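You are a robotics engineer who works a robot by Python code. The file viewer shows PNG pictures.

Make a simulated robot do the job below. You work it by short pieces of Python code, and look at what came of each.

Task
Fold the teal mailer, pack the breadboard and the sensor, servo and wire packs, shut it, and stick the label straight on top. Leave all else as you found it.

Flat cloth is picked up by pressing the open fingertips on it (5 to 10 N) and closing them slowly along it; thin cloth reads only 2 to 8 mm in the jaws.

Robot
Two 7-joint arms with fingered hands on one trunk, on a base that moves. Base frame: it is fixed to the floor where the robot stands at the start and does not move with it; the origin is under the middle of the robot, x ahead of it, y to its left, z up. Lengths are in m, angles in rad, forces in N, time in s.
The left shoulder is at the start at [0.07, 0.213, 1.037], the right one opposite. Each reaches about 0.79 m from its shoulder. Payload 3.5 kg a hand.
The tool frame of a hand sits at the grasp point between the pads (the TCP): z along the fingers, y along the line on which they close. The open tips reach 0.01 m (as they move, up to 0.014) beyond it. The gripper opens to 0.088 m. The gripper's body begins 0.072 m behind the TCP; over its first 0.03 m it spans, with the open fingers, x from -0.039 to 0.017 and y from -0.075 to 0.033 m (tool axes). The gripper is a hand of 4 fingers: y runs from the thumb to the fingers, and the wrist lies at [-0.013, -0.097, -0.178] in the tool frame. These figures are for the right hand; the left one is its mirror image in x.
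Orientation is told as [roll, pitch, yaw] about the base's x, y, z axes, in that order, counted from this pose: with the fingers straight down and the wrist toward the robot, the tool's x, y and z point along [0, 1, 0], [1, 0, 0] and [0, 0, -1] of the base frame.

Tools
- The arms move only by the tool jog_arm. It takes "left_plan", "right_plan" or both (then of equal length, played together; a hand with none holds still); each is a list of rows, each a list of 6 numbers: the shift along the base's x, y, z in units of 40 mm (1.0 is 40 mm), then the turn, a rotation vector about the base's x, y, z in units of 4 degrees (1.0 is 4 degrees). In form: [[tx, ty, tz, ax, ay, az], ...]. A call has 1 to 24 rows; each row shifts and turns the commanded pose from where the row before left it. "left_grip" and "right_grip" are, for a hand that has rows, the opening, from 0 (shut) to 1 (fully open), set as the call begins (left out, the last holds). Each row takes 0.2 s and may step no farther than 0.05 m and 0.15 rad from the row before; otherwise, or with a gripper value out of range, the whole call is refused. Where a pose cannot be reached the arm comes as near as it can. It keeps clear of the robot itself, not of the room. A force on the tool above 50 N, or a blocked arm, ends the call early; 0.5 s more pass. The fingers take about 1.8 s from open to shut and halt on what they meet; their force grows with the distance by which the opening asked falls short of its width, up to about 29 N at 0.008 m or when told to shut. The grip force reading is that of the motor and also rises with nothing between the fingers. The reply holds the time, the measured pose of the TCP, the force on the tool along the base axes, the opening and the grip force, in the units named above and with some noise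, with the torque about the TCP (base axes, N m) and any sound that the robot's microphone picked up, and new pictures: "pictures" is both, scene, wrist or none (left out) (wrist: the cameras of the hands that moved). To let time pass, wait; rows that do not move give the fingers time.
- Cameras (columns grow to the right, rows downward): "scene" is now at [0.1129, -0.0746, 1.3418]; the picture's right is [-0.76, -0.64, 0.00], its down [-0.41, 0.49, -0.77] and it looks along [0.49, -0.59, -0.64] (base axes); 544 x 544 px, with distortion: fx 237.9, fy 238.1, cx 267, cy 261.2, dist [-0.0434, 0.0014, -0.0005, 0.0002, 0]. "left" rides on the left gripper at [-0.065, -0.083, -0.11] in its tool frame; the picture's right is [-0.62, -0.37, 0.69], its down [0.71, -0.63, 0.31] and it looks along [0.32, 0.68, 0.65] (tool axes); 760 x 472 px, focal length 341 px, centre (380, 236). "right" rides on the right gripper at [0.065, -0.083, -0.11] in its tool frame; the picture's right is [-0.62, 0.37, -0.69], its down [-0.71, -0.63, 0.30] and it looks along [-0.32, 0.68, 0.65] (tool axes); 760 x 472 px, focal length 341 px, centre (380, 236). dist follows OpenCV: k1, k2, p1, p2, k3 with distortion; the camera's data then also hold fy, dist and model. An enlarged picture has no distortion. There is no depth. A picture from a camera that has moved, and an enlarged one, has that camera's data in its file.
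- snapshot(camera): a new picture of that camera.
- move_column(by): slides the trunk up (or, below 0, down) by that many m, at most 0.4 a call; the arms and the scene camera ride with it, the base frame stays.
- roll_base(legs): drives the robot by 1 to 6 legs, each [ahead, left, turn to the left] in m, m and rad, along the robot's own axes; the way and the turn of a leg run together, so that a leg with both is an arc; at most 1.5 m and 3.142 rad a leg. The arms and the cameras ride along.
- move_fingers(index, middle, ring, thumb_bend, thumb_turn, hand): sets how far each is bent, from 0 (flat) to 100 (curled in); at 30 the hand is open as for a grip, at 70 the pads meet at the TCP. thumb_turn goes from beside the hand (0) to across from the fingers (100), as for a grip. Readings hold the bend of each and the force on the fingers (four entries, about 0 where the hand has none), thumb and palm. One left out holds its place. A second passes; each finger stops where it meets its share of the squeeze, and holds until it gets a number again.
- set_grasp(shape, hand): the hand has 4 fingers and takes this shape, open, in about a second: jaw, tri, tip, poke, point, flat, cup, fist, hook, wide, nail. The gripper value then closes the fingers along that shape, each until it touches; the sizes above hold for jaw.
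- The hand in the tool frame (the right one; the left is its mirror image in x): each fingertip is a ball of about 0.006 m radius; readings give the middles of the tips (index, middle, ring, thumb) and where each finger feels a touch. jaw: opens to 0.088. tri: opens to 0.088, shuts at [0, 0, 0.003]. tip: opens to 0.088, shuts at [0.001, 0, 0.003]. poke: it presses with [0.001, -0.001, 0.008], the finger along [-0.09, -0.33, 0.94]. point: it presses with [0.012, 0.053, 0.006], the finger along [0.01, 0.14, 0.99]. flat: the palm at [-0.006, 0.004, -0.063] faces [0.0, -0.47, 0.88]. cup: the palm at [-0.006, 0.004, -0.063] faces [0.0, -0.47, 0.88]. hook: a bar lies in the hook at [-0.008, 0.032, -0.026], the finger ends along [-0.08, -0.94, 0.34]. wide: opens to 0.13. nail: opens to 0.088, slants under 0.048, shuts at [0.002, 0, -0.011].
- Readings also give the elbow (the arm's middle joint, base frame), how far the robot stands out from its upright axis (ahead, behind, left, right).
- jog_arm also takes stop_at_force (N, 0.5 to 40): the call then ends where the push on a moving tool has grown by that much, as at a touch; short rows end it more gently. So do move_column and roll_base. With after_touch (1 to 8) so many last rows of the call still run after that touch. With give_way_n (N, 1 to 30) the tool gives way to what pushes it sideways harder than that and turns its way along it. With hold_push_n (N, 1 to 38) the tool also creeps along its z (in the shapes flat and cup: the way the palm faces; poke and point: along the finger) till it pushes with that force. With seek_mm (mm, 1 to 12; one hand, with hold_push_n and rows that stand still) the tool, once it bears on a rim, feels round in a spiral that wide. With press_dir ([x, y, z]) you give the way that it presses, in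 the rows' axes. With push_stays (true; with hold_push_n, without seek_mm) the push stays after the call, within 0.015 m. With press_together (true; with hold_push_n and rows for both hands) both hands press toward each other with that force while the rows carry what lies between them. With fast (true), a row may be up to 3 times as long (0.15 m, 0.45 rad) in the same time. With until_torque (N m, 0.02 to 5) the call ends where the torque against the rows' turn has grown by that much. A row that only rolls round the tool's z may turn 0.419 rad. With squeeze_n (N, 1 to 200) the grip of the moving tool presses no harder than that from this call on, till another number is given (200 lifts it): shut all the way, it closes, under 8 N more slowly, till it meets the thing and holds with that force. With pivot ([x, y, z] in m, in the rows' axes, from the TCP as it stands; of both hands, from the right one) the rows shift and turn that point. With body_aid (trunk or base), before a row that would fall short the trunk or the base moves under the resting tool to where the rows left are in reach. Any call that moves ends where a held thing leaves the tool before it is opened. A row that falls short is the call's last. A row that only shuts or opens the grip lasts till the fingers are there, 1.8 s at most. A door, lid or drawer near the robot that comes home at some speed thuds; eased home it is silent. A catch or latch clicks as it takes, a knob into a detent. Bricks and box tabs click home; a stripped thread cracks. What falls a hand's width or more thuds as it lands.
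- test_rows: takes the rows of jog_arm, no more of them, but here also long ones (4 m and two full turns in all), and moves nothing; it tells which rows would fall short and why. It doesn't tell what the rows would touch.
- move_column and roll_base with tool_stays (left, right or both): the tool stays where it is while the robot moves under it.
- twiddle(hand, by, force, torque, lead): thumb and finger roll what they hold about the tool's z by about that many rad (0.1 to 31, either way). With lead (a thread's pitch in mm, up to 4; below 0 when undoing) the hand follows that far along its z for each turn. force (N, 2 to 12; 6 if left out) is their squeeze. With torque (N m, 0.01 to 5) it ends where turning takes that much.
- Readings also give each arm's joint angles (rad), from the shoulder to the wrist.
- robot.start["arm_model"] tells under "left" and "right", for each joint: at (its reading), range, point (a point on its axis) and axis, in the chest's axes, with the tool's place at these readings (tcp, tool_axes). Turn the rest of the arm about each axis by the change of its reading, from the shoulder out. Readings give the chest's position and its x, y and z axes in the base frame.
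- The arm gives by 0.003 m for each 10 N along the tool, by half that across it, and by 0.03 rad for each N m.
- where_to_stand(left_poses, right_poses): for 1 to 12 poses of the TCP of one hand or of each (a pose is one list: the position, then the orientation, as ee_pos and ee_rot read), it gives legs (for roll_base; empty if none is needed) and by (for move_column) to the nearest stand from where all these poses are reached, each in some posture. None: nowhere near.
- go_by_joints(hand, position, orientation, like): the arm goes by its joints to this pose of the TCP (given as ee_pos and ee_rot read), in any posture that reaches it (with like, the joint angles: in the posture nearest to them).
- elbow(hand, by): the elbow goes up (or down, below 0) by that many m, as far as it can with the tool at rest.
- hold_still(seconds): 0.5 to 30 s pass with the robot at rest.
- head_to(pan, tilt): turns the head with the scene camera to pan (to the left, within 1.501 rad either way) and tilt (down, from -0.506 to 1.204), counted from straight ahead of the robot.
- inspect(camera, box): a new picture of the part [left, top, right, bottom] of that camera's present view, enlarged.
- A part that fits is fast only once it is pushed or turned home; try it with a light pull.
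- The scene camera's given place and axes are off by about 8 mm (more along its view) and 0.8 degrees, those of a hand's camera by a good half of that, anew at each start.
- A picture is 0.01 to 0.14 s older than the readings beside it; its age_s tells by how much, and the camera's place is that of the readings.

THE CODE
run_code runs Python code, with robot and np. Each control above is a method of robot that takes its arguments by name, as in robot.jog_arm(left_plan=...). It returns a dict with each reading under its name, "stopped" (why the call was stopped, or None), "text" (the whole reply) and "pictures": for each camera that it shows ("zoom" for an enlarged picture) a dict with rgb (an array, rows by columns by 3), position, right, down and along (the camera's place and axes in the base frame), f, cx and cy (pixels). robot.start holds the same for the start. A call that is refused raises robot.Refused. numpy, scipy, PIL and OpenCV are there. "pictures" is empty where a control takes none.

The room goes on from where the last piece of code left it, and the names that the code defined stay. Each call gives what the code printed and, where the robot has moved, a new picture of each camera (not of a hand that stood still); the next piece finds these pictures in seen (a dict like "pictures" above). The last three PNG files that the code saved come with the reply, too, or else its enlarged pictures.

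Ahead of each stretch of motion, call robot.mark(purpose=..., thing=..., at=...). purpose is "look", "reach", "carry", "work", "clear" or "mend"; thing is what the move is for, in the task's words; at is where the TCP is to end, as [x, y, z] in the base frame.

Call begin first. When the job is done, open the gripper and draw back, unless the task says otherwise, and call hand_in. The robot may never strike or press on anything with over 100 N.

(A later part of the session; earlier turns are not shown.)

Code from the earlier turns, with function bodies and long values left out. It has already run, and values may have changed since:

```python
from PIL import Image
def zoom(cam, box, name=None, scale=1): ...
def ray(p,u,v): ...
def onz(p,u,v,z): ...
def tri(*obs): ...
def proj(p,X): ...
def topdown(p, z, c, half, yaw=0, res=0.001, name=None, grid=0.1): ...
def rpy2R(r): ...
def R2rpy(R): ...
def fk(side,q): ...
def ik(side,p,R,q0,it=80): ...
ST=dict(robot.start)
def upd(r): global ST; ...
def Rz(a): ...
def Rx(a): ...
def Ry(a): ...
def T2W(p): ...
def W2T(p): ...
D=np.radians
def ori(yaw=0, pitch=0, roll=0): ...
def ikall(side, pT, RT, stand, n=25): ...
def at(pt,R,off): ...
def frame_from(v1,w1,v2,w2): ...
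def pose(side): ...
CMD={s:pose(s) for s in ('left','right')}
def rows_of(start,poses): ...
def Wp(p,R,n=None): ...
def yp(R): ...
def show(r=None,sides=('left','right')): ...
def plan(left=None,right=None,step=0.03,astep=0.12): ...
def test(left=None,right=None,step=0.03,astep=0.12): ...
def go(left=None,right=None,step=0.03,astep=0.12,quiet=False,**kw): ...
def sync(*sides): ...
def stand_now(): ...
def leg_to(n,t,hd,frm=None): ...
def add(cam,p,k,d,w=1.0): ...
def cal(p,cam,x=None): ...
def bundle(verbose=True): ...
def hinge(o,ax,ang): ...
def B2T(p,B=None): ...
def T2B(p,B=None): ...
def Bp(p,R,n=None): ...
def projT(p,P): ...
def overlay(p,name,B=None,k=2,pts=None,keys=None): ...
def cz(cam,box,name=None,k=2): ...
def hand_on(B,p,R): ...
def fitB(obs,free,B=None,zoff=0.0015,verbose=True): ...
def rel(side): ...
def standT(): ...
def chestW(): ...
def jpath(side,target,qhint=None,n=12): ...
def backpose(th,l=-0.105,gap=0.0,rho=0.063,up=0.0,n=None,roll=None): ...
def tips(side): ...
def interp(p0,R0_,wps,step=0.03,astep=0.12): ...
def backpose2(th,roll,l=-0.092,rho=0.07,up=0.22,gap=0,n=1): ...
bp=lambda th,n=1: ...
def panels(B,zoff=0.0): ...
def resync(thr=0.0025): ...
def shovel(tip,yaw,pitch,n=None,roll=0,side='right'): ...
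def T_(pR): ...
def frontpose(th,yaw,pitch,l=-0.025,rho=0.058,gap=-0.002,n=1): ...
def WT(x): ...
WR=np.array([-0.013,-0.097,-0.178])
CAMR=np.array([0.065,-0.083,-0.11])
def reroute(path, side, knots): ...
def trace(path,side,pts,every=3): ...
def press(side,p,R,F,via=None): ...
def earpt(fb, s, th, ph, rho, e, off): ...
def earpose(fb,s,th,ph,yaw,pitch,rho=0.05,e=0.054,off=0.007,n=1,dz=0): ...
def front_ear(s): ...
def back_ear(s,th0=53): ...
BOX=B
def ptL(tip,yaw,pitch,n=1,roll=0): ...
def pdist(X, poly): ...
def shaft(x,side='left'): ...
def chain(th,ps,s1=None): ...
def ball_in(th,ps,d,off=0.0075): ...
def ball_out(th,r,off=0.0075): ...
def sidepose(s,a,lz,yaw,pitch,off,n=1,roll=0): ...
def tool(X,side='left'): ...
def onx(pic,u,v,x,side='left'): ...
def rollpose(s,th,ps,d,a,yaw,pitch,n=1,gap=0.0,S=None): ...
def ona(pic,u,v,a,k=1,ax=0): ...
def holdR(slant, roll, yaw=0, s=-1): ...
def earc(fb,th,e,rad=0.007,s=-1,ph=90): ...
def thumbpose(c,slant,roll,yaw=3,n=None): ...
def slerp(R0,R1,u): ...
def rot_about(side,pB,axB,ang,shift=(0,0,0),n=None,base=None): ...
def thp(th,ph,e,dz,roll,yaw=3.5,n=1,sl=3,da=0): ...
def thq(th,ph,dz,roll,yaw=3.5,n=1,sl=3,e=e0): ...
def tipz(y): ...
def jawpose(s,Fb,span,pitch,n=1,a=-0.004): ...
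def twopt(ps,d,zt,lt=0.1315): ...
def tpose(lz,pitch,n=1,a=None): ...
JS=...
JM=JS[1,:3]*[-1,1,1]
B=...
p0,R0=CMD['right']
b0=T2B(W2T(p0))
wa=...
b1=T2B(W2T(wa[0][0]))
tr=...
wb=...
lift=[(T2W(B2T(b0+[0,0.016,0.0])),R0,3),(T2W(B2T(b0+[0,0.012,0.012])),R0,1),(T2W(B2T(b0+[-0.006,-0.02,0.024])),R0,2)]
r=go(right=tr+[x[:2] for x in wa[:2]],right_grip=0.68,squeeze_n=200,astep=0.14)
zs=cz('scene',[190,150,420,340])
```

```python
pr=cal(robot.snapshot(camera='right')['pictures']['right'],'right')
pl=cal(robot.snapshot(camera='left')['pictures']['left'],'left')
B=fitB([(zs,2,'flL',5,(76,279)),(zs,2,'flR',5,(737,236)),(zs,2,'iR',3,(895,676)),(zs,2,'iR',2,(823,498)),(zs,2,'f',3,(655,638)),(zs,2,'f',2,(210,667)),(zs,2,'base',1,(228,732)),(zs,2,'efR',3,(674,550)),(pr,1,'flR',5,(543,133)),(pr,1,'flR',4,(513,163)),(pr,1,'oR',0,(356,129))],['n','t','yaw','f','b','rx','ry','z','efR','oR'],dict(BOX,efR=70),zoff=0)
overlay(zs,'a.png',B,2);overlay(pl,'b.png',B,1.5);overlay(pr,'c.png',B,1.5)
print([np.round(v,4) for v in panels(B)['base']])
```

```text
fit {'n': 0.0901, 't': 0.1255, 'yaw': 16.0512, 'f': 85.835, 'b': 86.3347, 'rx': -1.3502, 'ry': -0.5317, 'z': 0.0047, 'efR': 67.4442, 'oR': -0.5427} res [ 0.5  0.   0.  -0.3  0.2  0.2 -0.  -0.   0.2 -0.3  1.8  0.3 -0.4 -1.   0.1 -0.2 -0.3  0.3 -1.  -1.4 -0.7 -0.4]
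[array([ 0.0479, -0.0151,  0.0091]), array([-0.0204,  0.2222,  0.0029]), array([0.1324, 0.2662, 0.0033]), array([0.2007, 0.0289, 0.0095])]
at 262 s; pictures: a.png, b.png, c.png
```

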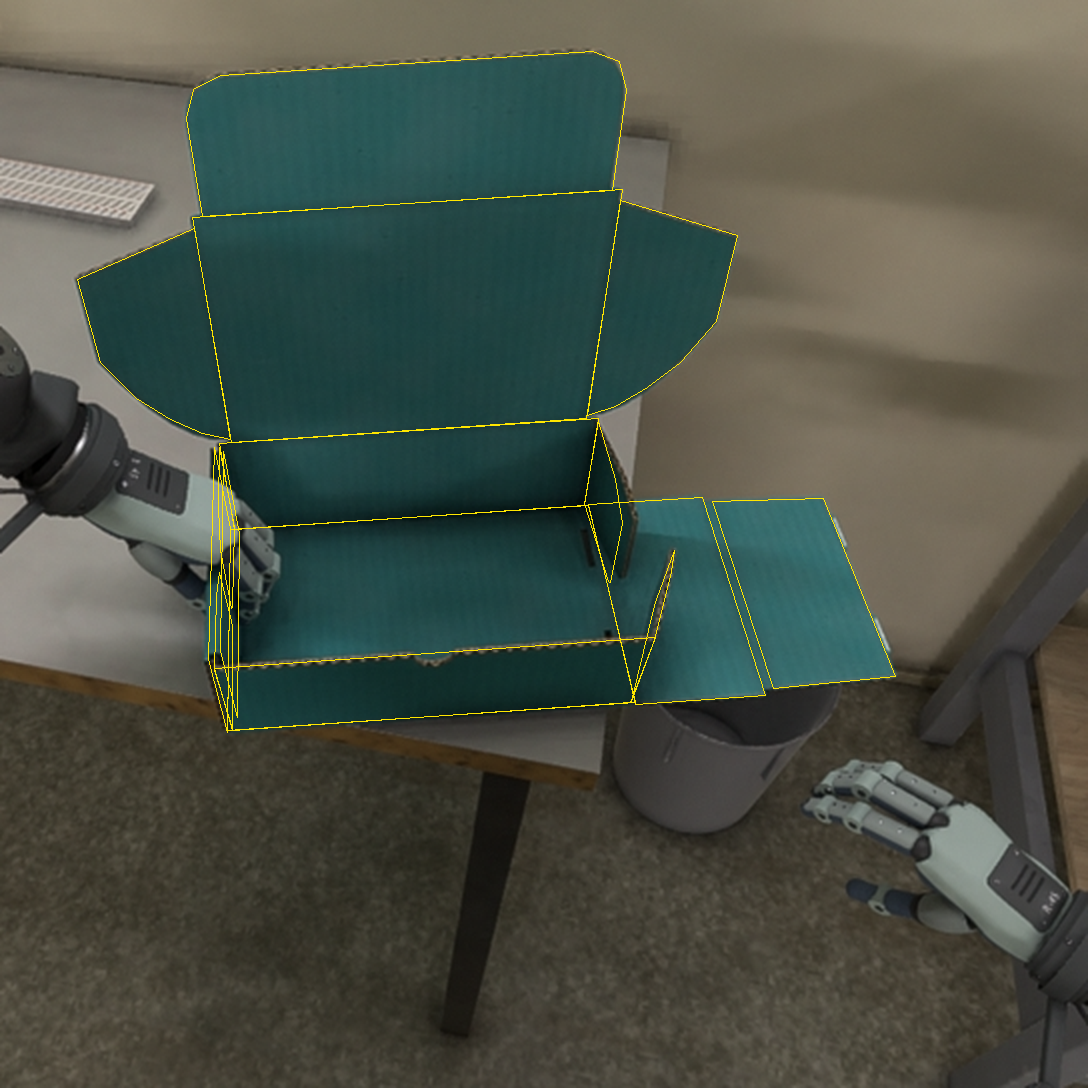

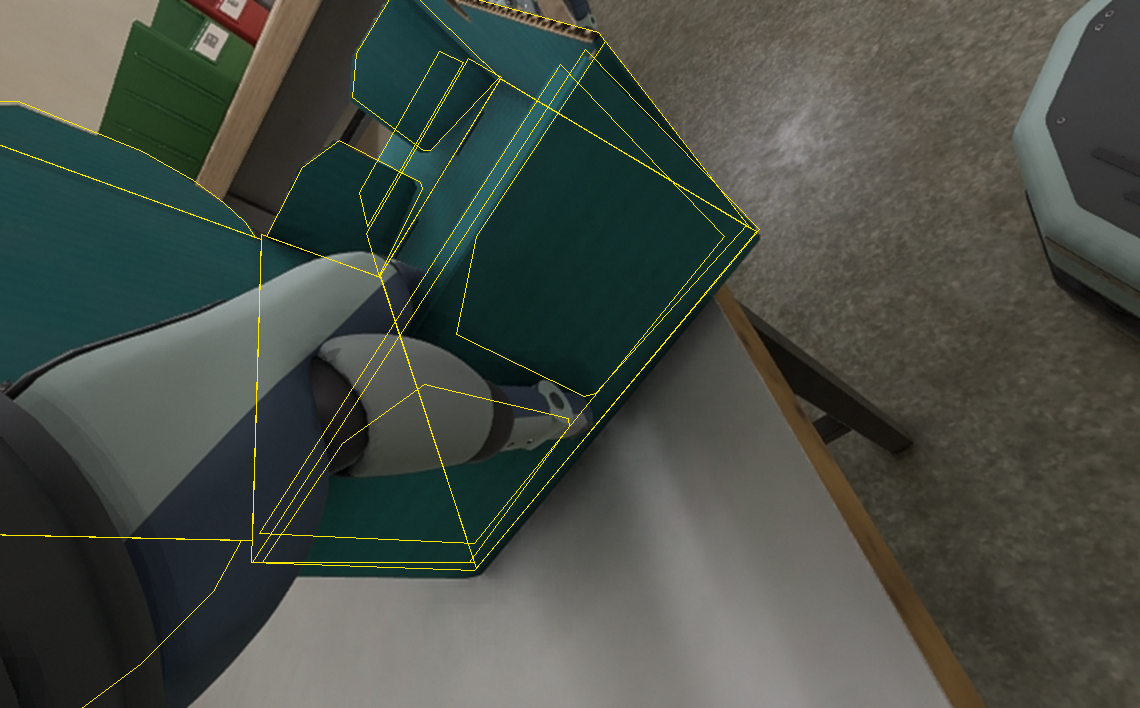

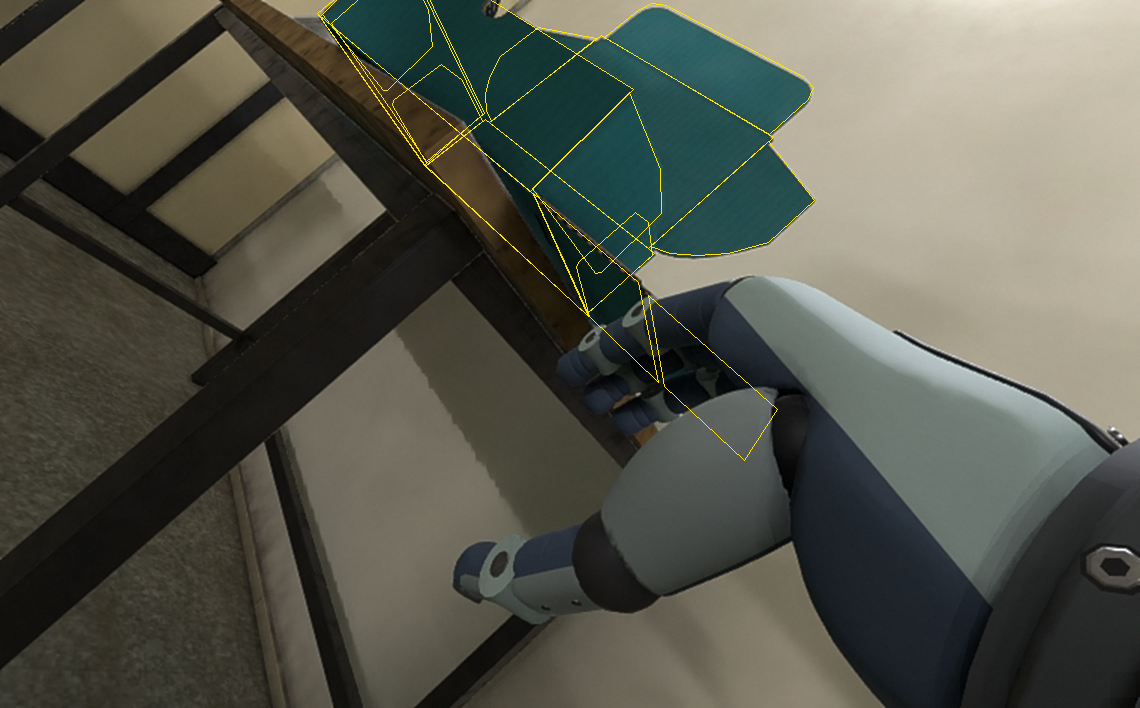

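```python
BOX.update(n=B['n'],t=B['t'],yaw=B['yaw'])
pinch=T2B(W2T(pose('left')[0]+pose('left')[1]@np.array([0,0.015,0])));print(pinch)
x=rot_about('left',pinch,[1,0,0],2.5)
x=rot_about('left',pinch,[0,0,1],-3.5,(0,0.014,-0.002),n=5,base=x)
# expected box pose after that move
c=B2T(pinch);cb=c+Rz(D(-3.5))@(np.array([BOX['n'],BOX['t'],0])-c)+Rz(D(BOX['yaw']))@np.array([0,0.014,0])
BOX.update(n=cb[0],t=cb[1],yaw=BOX['yaw']-3.5,f=86,b=86,efR=67,ebR=80);print(BOX)
we=[sidepose(-1,-0.118,(0.245,0.0),48,42,JM),sidepose(-1,-0.105,(0.225,0.05),52,32,JM),sidepose(-1,-0.06,(0.185,0.062),58,25,JM),sidepose(-1,-0.03,(0.158,0.057),60,25,JM)]
wp=[sidepose(-1,-0.028,(0.137,0.056),60,25,JM,2),sidepose(-1,-0.027,(0.120,0.056),60,25,JM,2)]
trace(we+wp,'right',[[0.005,0.036,0.004],[-0.023,0.036,0],[0,-0.036,0.003]],1)
robot.mark(purpose='mend',thing='teal mailer, front-right ear',at=list(wp[-1][0]))
r=go(left=[x],right=[w_[:2] for w_ in we])
zs=cz('scene',[190,150,420,340]);overlay(zs,'a.png',BOX,2)
```

```text
[-0.0018  0.1244  0.0252]
{'n': np.float64(0.0789079258631118), 't': np.float64(0.1370004289101553), 'yaw': 12.551161362724436, 'b': 86, 'lid': 0, 'flR': 0, 'z': 0.0, 'rx': 0.0, 'ry': 0.0, 'oL': 90, 'f': 86, 'efR': 67, 'ebR': 80, 'efL': 90, 'ebL': 90, 'iL': 180}
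[-0.128 -0.235 -0.001] [-0.109 -0.256  0.002] [-0.16  -0.279 -0.048]
[-0.116 -0.216  0.049] [-0.095 -0.235  0.052] [-0.15  -0.267  0.012]
[-0.072 -0.177  0.061] [-0.049 -0.193  0.064] [-0.102 -0.235  0.031]
[-0.042 -0.151  0.056] [-0.018 -0.166  0.059] [-0.07  -0.21   0.026]
[-0.04  -0.13   0.055] [-0.016 -0.145  0.058] [-0.068 -0.189  0.025]
[-0.039 -0.113  0.055] [-0.015 -0.128  0.058] [-0.067 -0.172  0.025]
[-0.039 -0.113  0.055] [-0.015 -0.128  0.058] [-0.067 -0.172  0.025]
left T [0.0477 0.2724 0.0242] rpy [  0.1   0.5 -81.5] err [ 1.6 -1.6  7.3] F [0.8 0.3 3.6] w 0.0111 ff [11.6, 6.8, 2.1, 0.0, 18.9, 0.0] q [ 2.    0.44  0.32  1.41 -0.2  -0.73 -1.65] elb [-0.17  0.4   0.4 ]
right T [ 0.0639 -0.0532  0.0443] rpy [  0.3 -25.   72.4] err [-1.3  0.   0.1] F [ 0.3 -0.3 -0.4] w 0.0613 ff [0.0, 0.0, 0.0, 0.1, 0.0, 0.0] q [ 1.68  1.    0.97  1.73  0.03 -0.39 -1.82] elb [-0.17 -0.38  0.31]
  + left_touch [[-0.005, 0.0224, 0.0029], [0.0086, 0.0195, 0.002], [0.0221, 0.0173, -0.0013], [-0.0007, 0.0113, 0.0001]]
  + left joints allow a turn about the tool's z of [2.618, -3.491]
  + right joints allow a turn about the tool's z of [5.411, -2.618]
at 265 s; pictures: scene, right, left, a.png
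```

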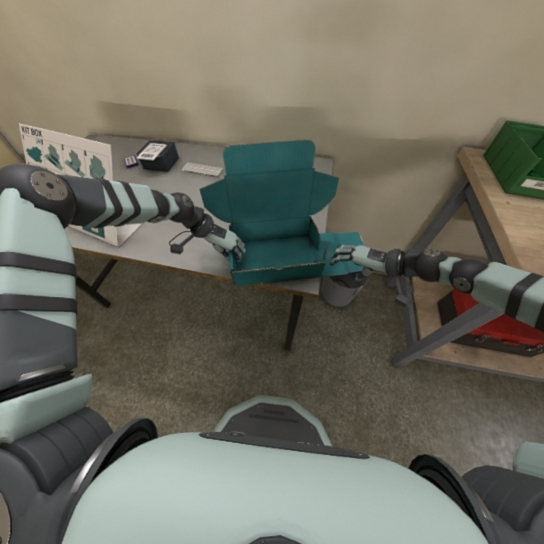

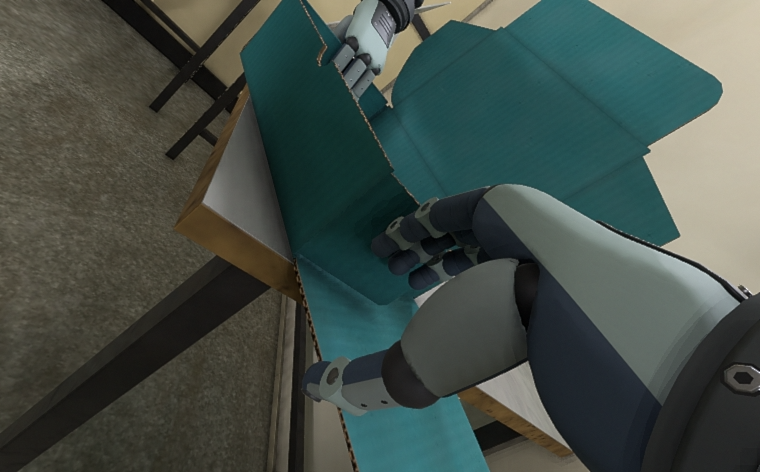

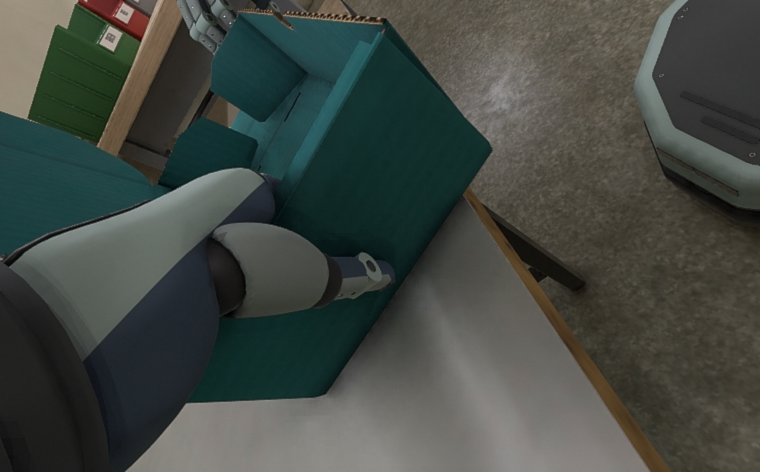

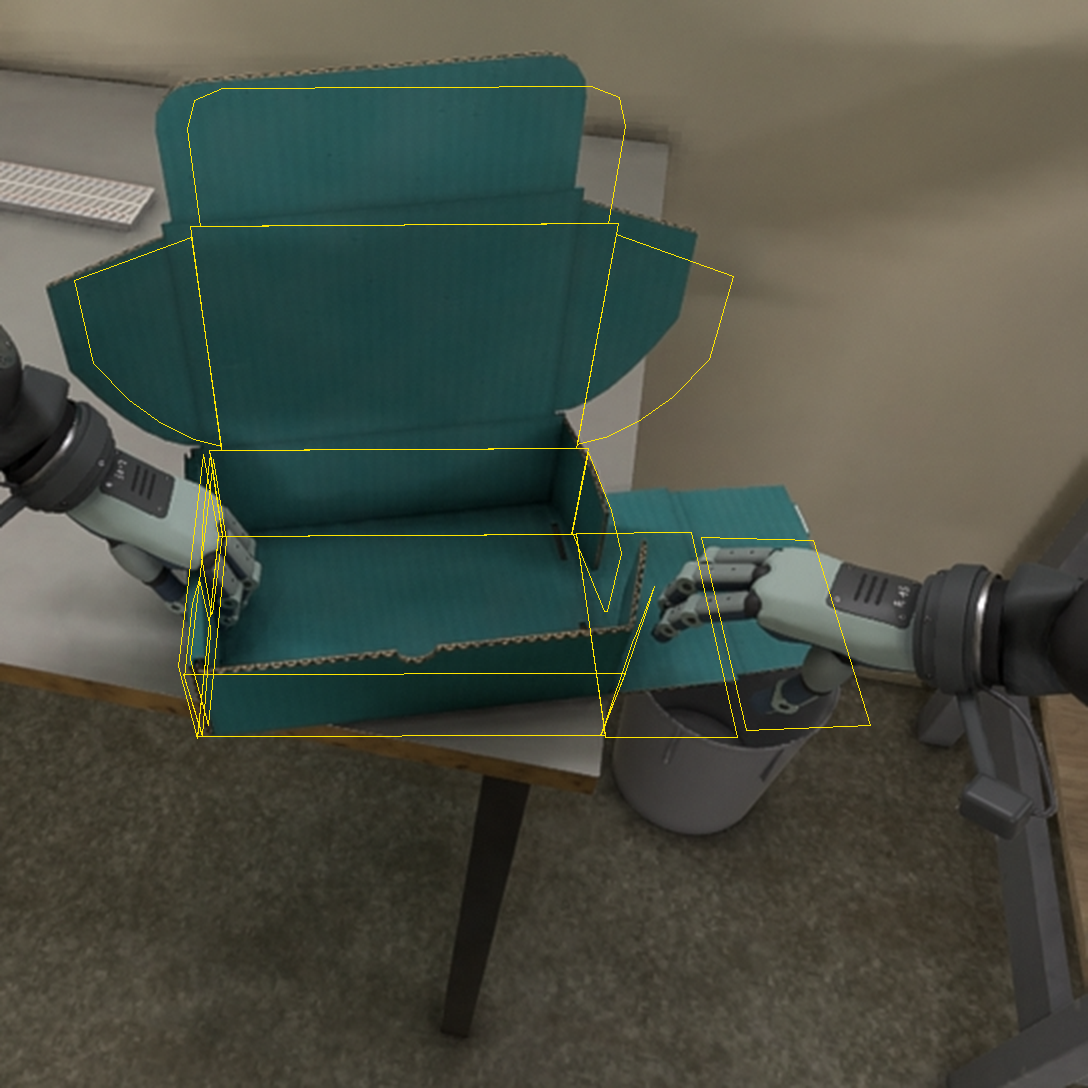

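```python
sync('left')
p_,R_=CMD['left']
robot.mark(purpose='clear',thing='teal mailer, left wall',at=list(p_+[0,0,0.006]))
r=go(left=[(p_+[0,0,0.007],R_,2),(p_+[0,0,0.007],R_,4)],left_grip=0.62,squeeze_n=200)
if r['stopped']: r=go(left=[CMD['left']+(4,)])
print(ST['left_fingertips'])
zs=cz('scene',[190,150,420,340],'a.png',2)
pl=cal(robot.snapshot(camera='left')['pictures']['left'],'left');Image.fromarray(pl['rgb']).resize((1140,708)).save('b.png')
pr=cal(robot.snapshot(camera='right')['pictures']['right'],'right');Image.fromarray(pr['rgb']).resize((1140,708)).save('c.png')
```

```text
left T [0.0483 0.2727 0.0288] rpy [  0.1   0.5 -81.5] err [ 0.5  0.3 -2.4] F [-0.9 -0.   0.3] w 0.0857 ff [0.0, 0.1, 0.0, 0.0, 0.1, 0.0] q [ 2.02  0.44  0.32  1.41 -0.2  -0.73 -1.64] elb [-0.18  0.41  0.4 ]
  + left_mean force [-0.19, -0.09, -0.29]
  + right_mean force [-0.01, 0.16, -0.11]
  + left joints allow a turn about the tool's z of [2.618, -3.491]
[[-0.0053, 0.0526, 0.0007], [0.009, 0.0551, 0.0016], [0.0235, 0.0538, -0.0018], [0.0005, -0.0463, 0.0018]]
at 267 s; pictures: scene, left, a.png, b.png, c.png
```

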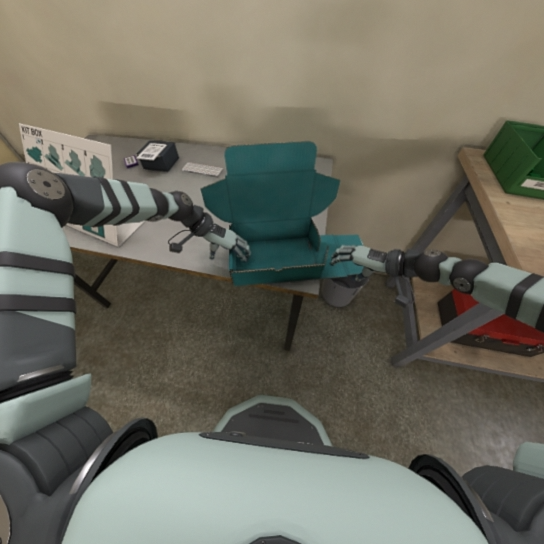

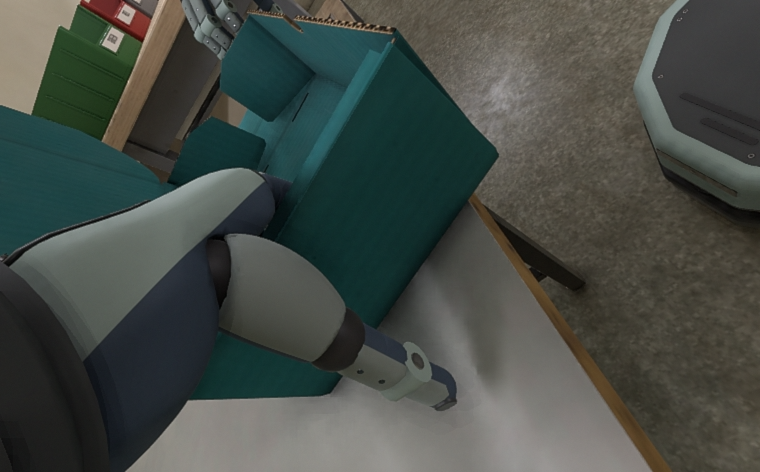

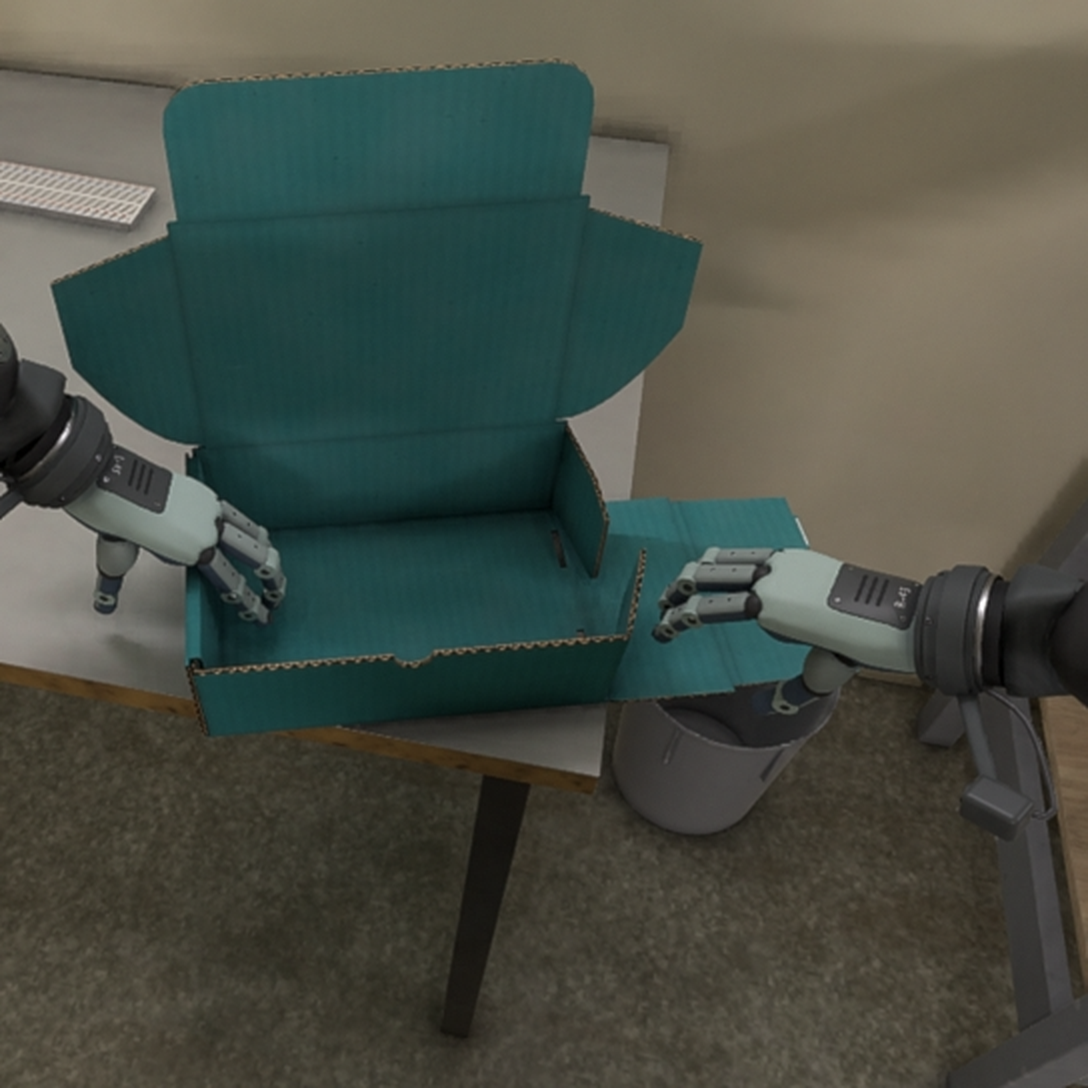

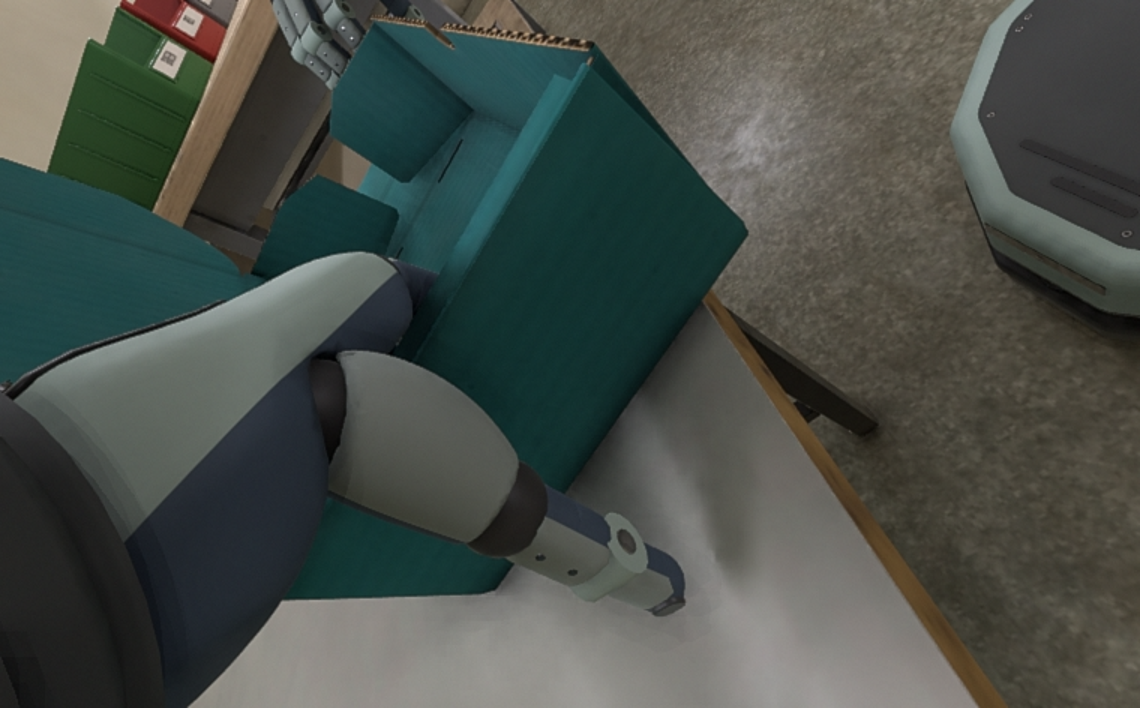

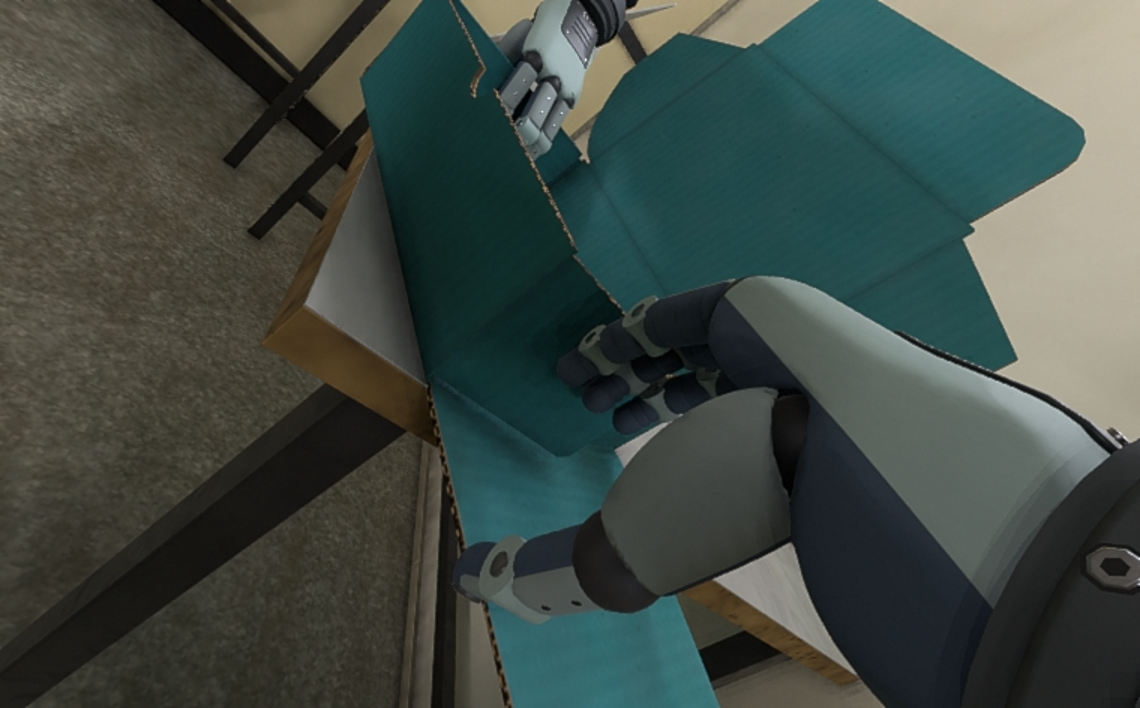

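```python
B=fitB([(zs,2,'flL',5,(52,285)),(zs,2,'flR',5,(703,243)),(zs,2,'iR',2,(785,498)),(zs,2,'f',3,(629,636)),(zs,2,'f',2,(196,673)),(zs,2,'base',1,(208,736)),(zs,2,'efR',3,(643,551)),(zs,2,'ebR',3,(608,520)),(pr,1.5,'flR',5,(1017,358)),(pr,1.5,'base',0,(430,376)),(pr,1.5,'f',3,(576,254)),(pl,1.5,'oL',0,(747,232)),(pl,1.5,'oL',1,(495,590))],['n','t','yaw','f','b','efR','ebR'],dict(BOX,yaw=17),zoff=0)
overlay(zs,'a.png',B,2);overlay(pr,'c.png',B,1.5)
BOX=dict(B)
print(tips('left'),tips('right'));print([np.round(v,4) for v in panels(B)['base']])
```

```text
fit {'n': 0.0908, 't': 0.1427, 'yaw': 17.9155, 'f': 86.2524, 'b': 86.3672, 'efR': 67.3942, 'ebR': 80.0765} res [ 0.4  0.8 -0.8  0.8 -0.3 -0.1 -0.8 -0.1 -1.  -1.  -1.  -1.   0.  -0.2  0.3  1.4 -1.3  1.4 -0.5  4.   0.3 -1.6  1.8 -0.7 -2.3  0. ]
[[-0.0144  0.0857  0.0276]
 [-0.0007  0.0809  0.0267]
 [ 0.0138  0.0798  0.0302]
 [ 0.0076  0.1823  0.0274]] [[-0.0705 -0.1473  0.0552]
 [-0.0592 -0.1554  0.0572]
 [-0.0478 -0.1646  0.0603]
 [-0.1044 -0.2041  0.0264]]
[array([0.0532, 0.0007, 0.0015]), array([-0.0228,  0.2358,  0.0015]), array([0.1285, 0.2847, 0.0015]), array([0.2045, 0.0496, 0.0015])]
at 267 s; pictures: a.png, c.png
```

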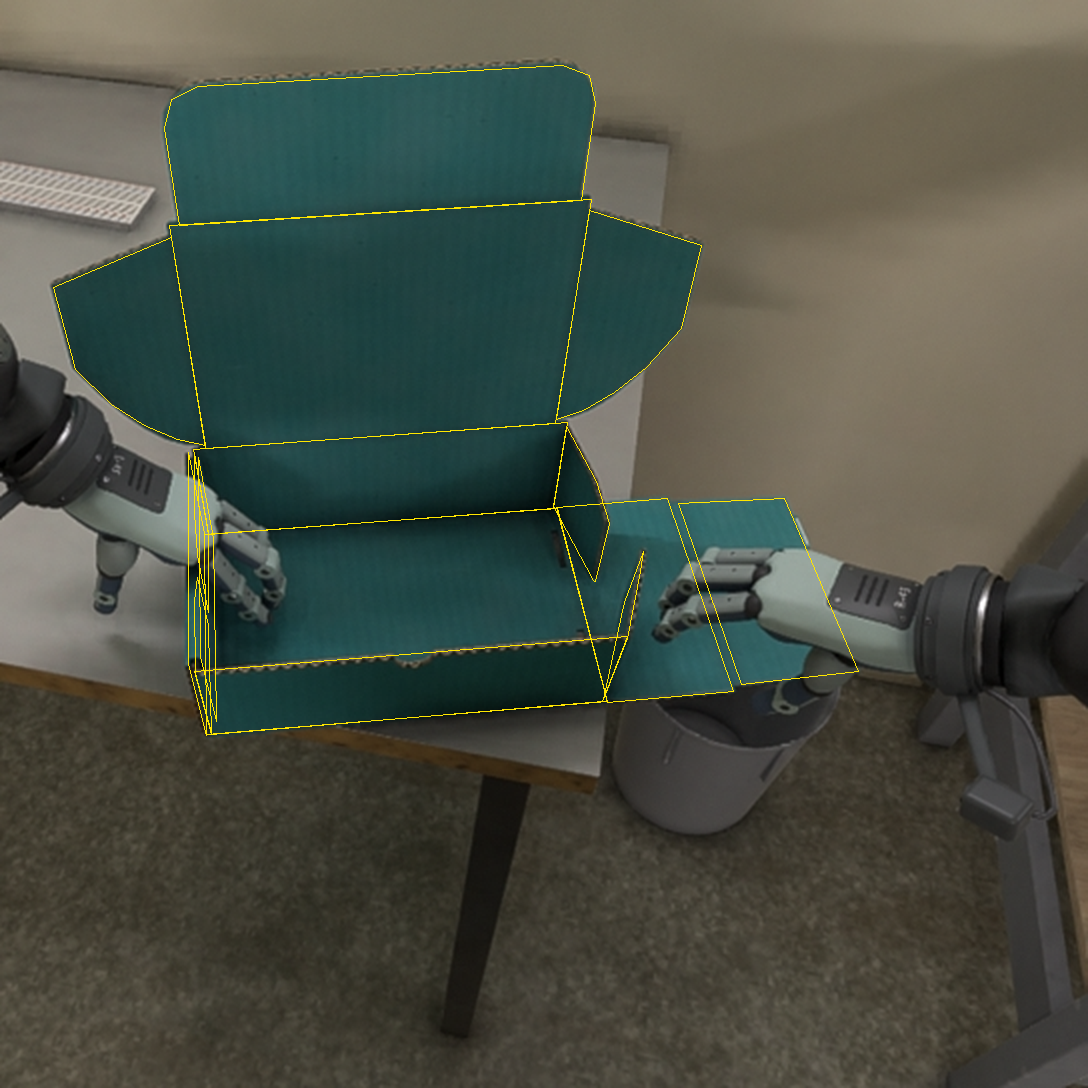

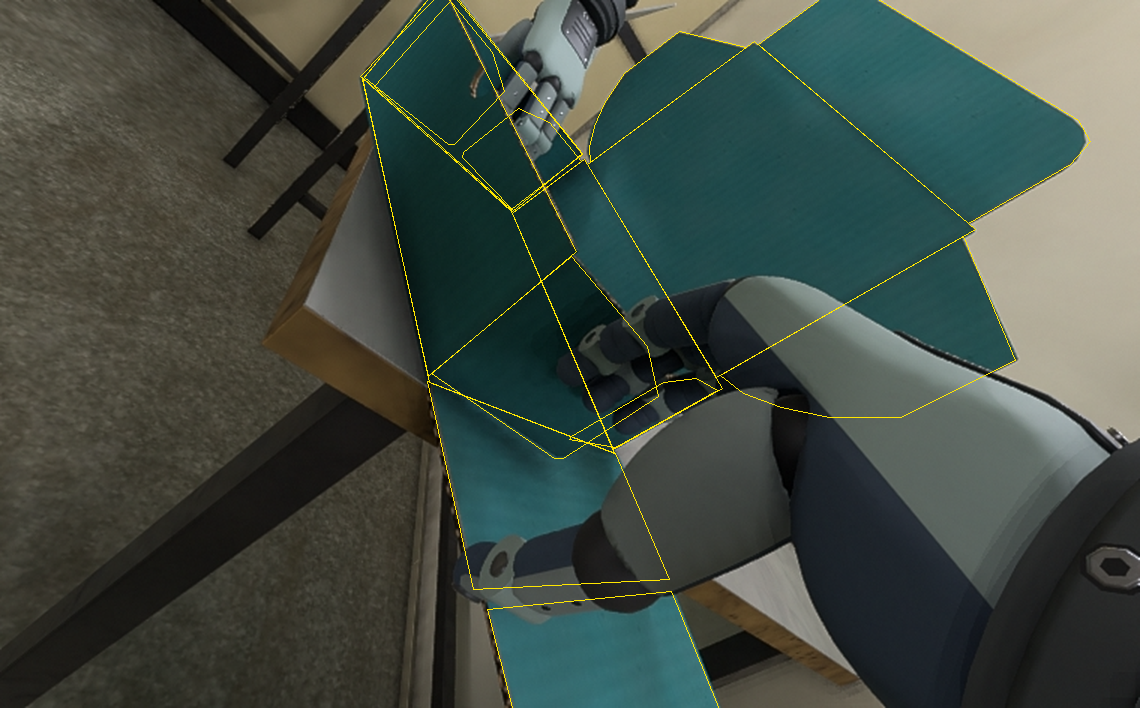

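```python
resync()
LM=np.array([0.009,0.047,0.0025])
R=ori(-95,-20);pl_=at([0.0,0.089,0.009],R,LM)
robot.mark(purpose='reach',thing='teal mailer, floor panel',at=list(Bp(pl_,R)[0]))
r=go(left=[Bp(pl_+[0,0,0.004],R,4)],quiet=True)
r=go(left=[Bp(pl_,R,4)],hold_push_n=14,press_dir=[0,0,-1],push_stays=True)
print(tips('left'))
wp=[sidepose(-1,-0.036,(0.152,0.056),58,25,JM,2),sidepose(-1,-0.030,(0.134,0.056),58,25,JM,2),sidepose(-1,-0.028,(0.118,0.056),58,25,JM,2),sidepose(-1,-0.05,(0.16,0.058),56,27,JM,2)]
robot.mark(purpose='mend',thing='teal mailer, front-right ear',at=list(wp[2][0]))
wa=[sidepose(-1,-0.10,(0.215,0.05),48,34,JM),sidepose(-1,-0.116,(0.24,0.0),43,43,JM),sidepose(-1,-0.10,(0.245,-0.042),42,47,JM)]
r=go(right=wp,quiet=True)
robot.mark(purpose='reach',thing='teal mailer, right side wall',at=list(wa[-1][0]))
r=go(right=[x[:2] for x in wa]);show(None,('left',))
zs=cz('scene',[190,150,420,340]);overlay(zs,'a.png',dict(BOX,efR=86),2)
```

```text
left T [0.0461 0.2656 0.0265] rpy [  0.9  18.5 -77.3] err [ 1.1 -2.  -0.9] F [-1.1  0.8 17.4] w 0.078 ff [3.5, 13.0, 0.1, 0.0, 0.0, 0.0] q [ 2.1   0.2   0.26  1.48  0.   -0.61 -1.51] elb [-0.16  0.34  0.43]
  + left_still pressing with 14
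  + left_touch [[-0.0098, 0.0502, 0.008], [0.0061, 0.0453, 0.0104], None, None]
  + left joints allow a turn about the tool's z of [2.967, -2.618]
[[-0.0134  0.09    0.0088]
 [ 0.0004  0.09    0.01  ]
 [ 0.0148  0.0846  0.012 ]
 [-0.0002  0.1748  0.0394]]
right T [ 0.0513 -0.1381 -0.0682] rpy [  0.1 -47.2  59.9] err [ 1.3  1.6 -1.7] F [ 0.1  0.  -0.6] w 0.0613 ff [0.0, 0.0, 0.0, 0.0, 0.1, 0.1] q [ 0.97  0.98  1.05  1.27 -0.9  -0.57 -1.71] elb [-0.2  -0.38  0.19]
  + left_still pressing with 14
  + left_touch [None, [0.007, 0.0476, 0.0098], None, None]
  + right joints allow a turn about the tool's z of [5.411, -2.269]
left T [0.0462 0.2678 0.0281] rpy [  0.6  19.  -77.2] err [0.1 2.2 1.6] F [-3.7  3.2 12.5] w 0.0793 ff [0.1, 13.4, 0.1, 0.1, 0.1, 0.0] q [ 2.12  0.2   0.25  1.48  0.   -0.62 -1.51] elb [-0.16  0.34  0.43]
at 275 s; pictures: scene, right, left, a.png
```

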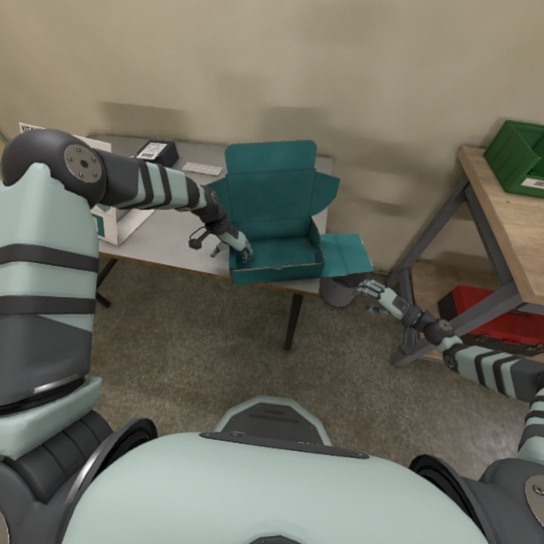

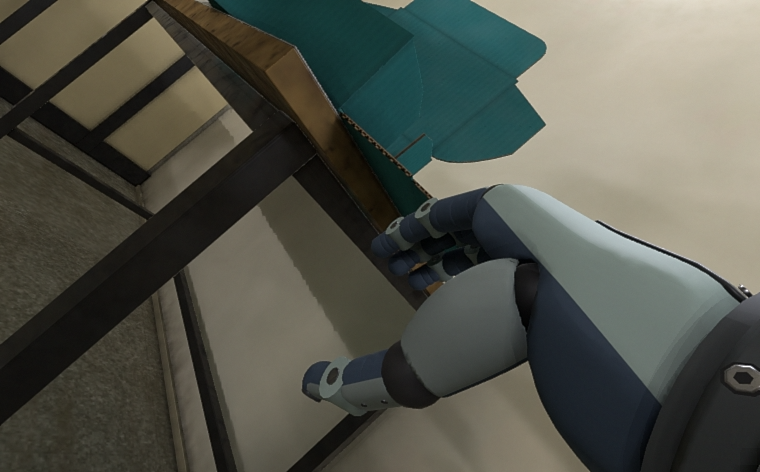

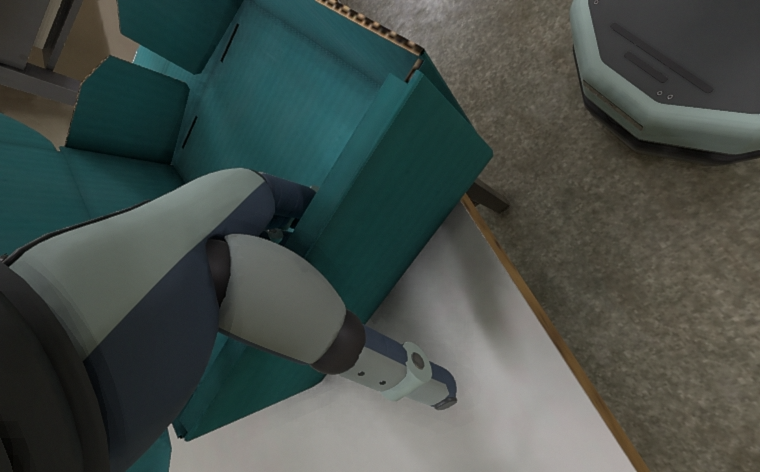

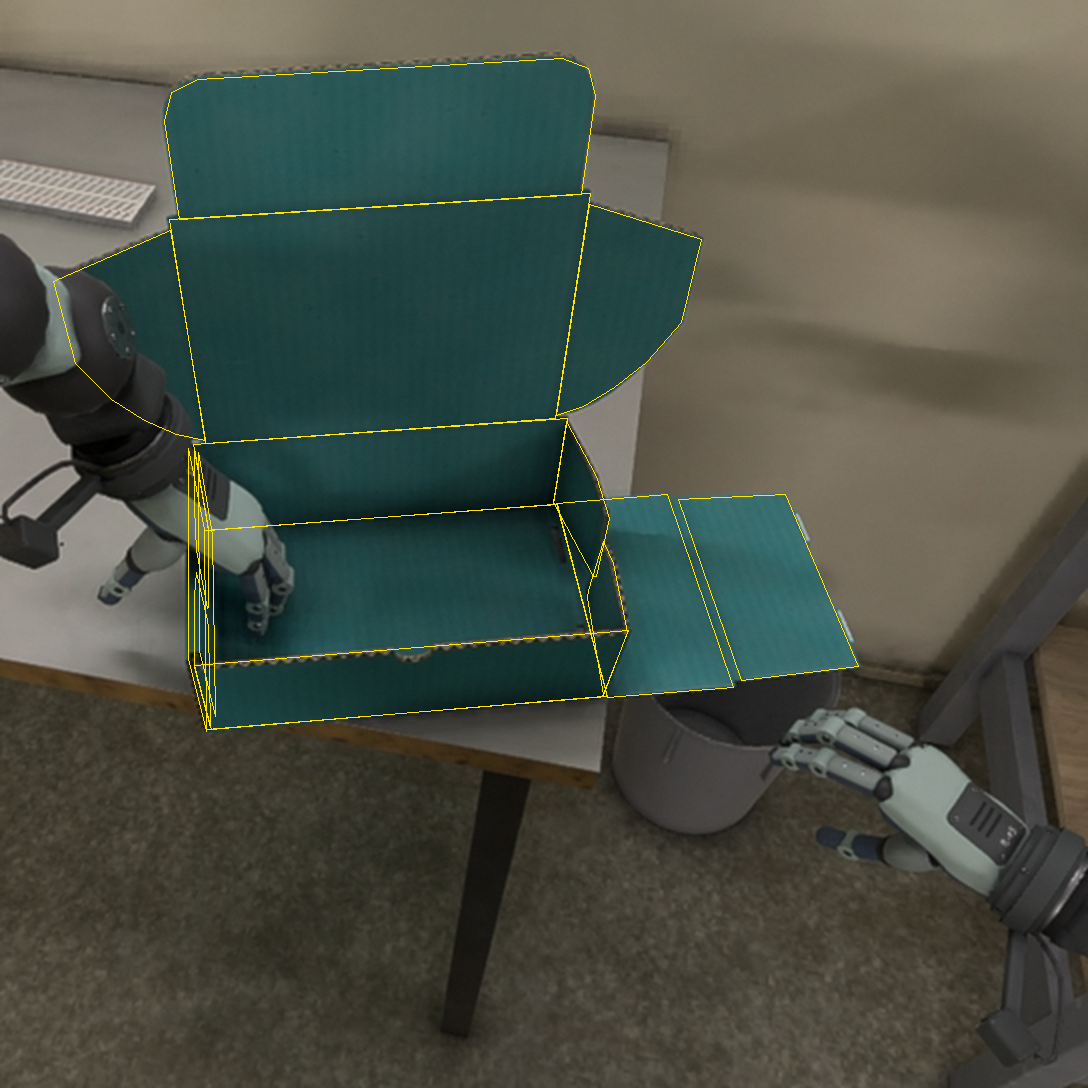

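```python
BOX.update(efR=85)
wu=[sidepose(-1,-0.058,(0.238,-0.042),42,48,JM)]
wb=[rollpose(-1,*x,S=JS) for x in ((10,0,0.030,-0.054,43,49),(20,0,0.035,-0.048,45,49),(30,2,0.041,-0.041,48,49),(40,4,0.048,-0.033,53,49),(50,6,0.055,-0.024,59,48),(60,8,0.061,-0.016,66,47),(70,10,0.066,-0.009,74,46),(80,12,0.068,-0.005,81,44),(89,17,0.067,-0.004,85,42),(91,28,0.064,-0.004,87,39),(91,40,0.061,-0.004,88,35),(91,52,0.057,-0.004,89,29),(91,64,0.054,-0.004,90,23),(91,76,0.051,-0.004,90,17),(91,88,0.048,-0.004,90,12),(90,102,0.045,-0.004,90,8),(90,116,0.044,-0.004,90,6),(90,130,0.043,-0.004,90,4),(90,144,0.043,-0.004,90,3),(90,158,0.044,-0.004,90,3))]
t_=test(right=[wu[0][:2]]+wb)
if 'every row is in reach' in t_['text']:
    robot.mark(purpose='work',thing='teal mailer, right side wall',at=list(wb[10][0]))
    r=go(right=[x[:2] for x in wu+wb[:11]],step=0.02);show(None,('left',))
    zs=cz('scene',[190,150,420,340]);overlay(zs,'a.png',dict(BOX,efR=90,ebR=90,oR=90,iR=42),2)
    pl=cal(robot.snapshot(camera='left')['pictures']['left'],'left');Image.fromarray(pl['rgb']).resize((1140,708)).save('b.png')
```

```text
TEST {'right': 22} every row is in reach
right fingertips at the last pose, as now bent (base frame): [[0.287, -0.949, 0.821], [0.301, -0.949, 0.822], [0.315, -0.949, 0.825], [0.289, -1.022, 0.818]]
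right T [0.1139 0.0261 0.1188] rpy [  0.2 -35.1 105.8] err [ 0.5 -1.  -0.8] F [-0.1 -0.4  1.7] w 0.063 ff [1.9, 0.1, 0.0, 0.1, 0.0, 0.0] q [ 1.54  0.45  1.03  0.82 -0.53 -1.3  -1.39] elb [-0.09 -0.24  0.28]
  + left_still pressing with 14
  + left_touch [None, [0.0061, 0.0477, 0.0088], None, None]
  + right_touch [[0.0081, 0.0416, 0.0103], None, None, None]
  + right joints allow a turn about the tool's z of [3.316, -0.349]
left T [0.0477 0.2654 0.028 ] rpy [  1.   18.6 -77.1] err [ 1.6 -0.2  1.5] F [-0.3  0.8 15. ] w 0.0791 ff [0.0, 14.8, 0.0, 0.0, 0.1, 0.1] q [ 2.11  0.2   0.25  1.48  0.   -0.61 -1.51] elb [-0.16  0.34  0.43]
at 280 s; pictures: scene, right, a.png, b.png
```

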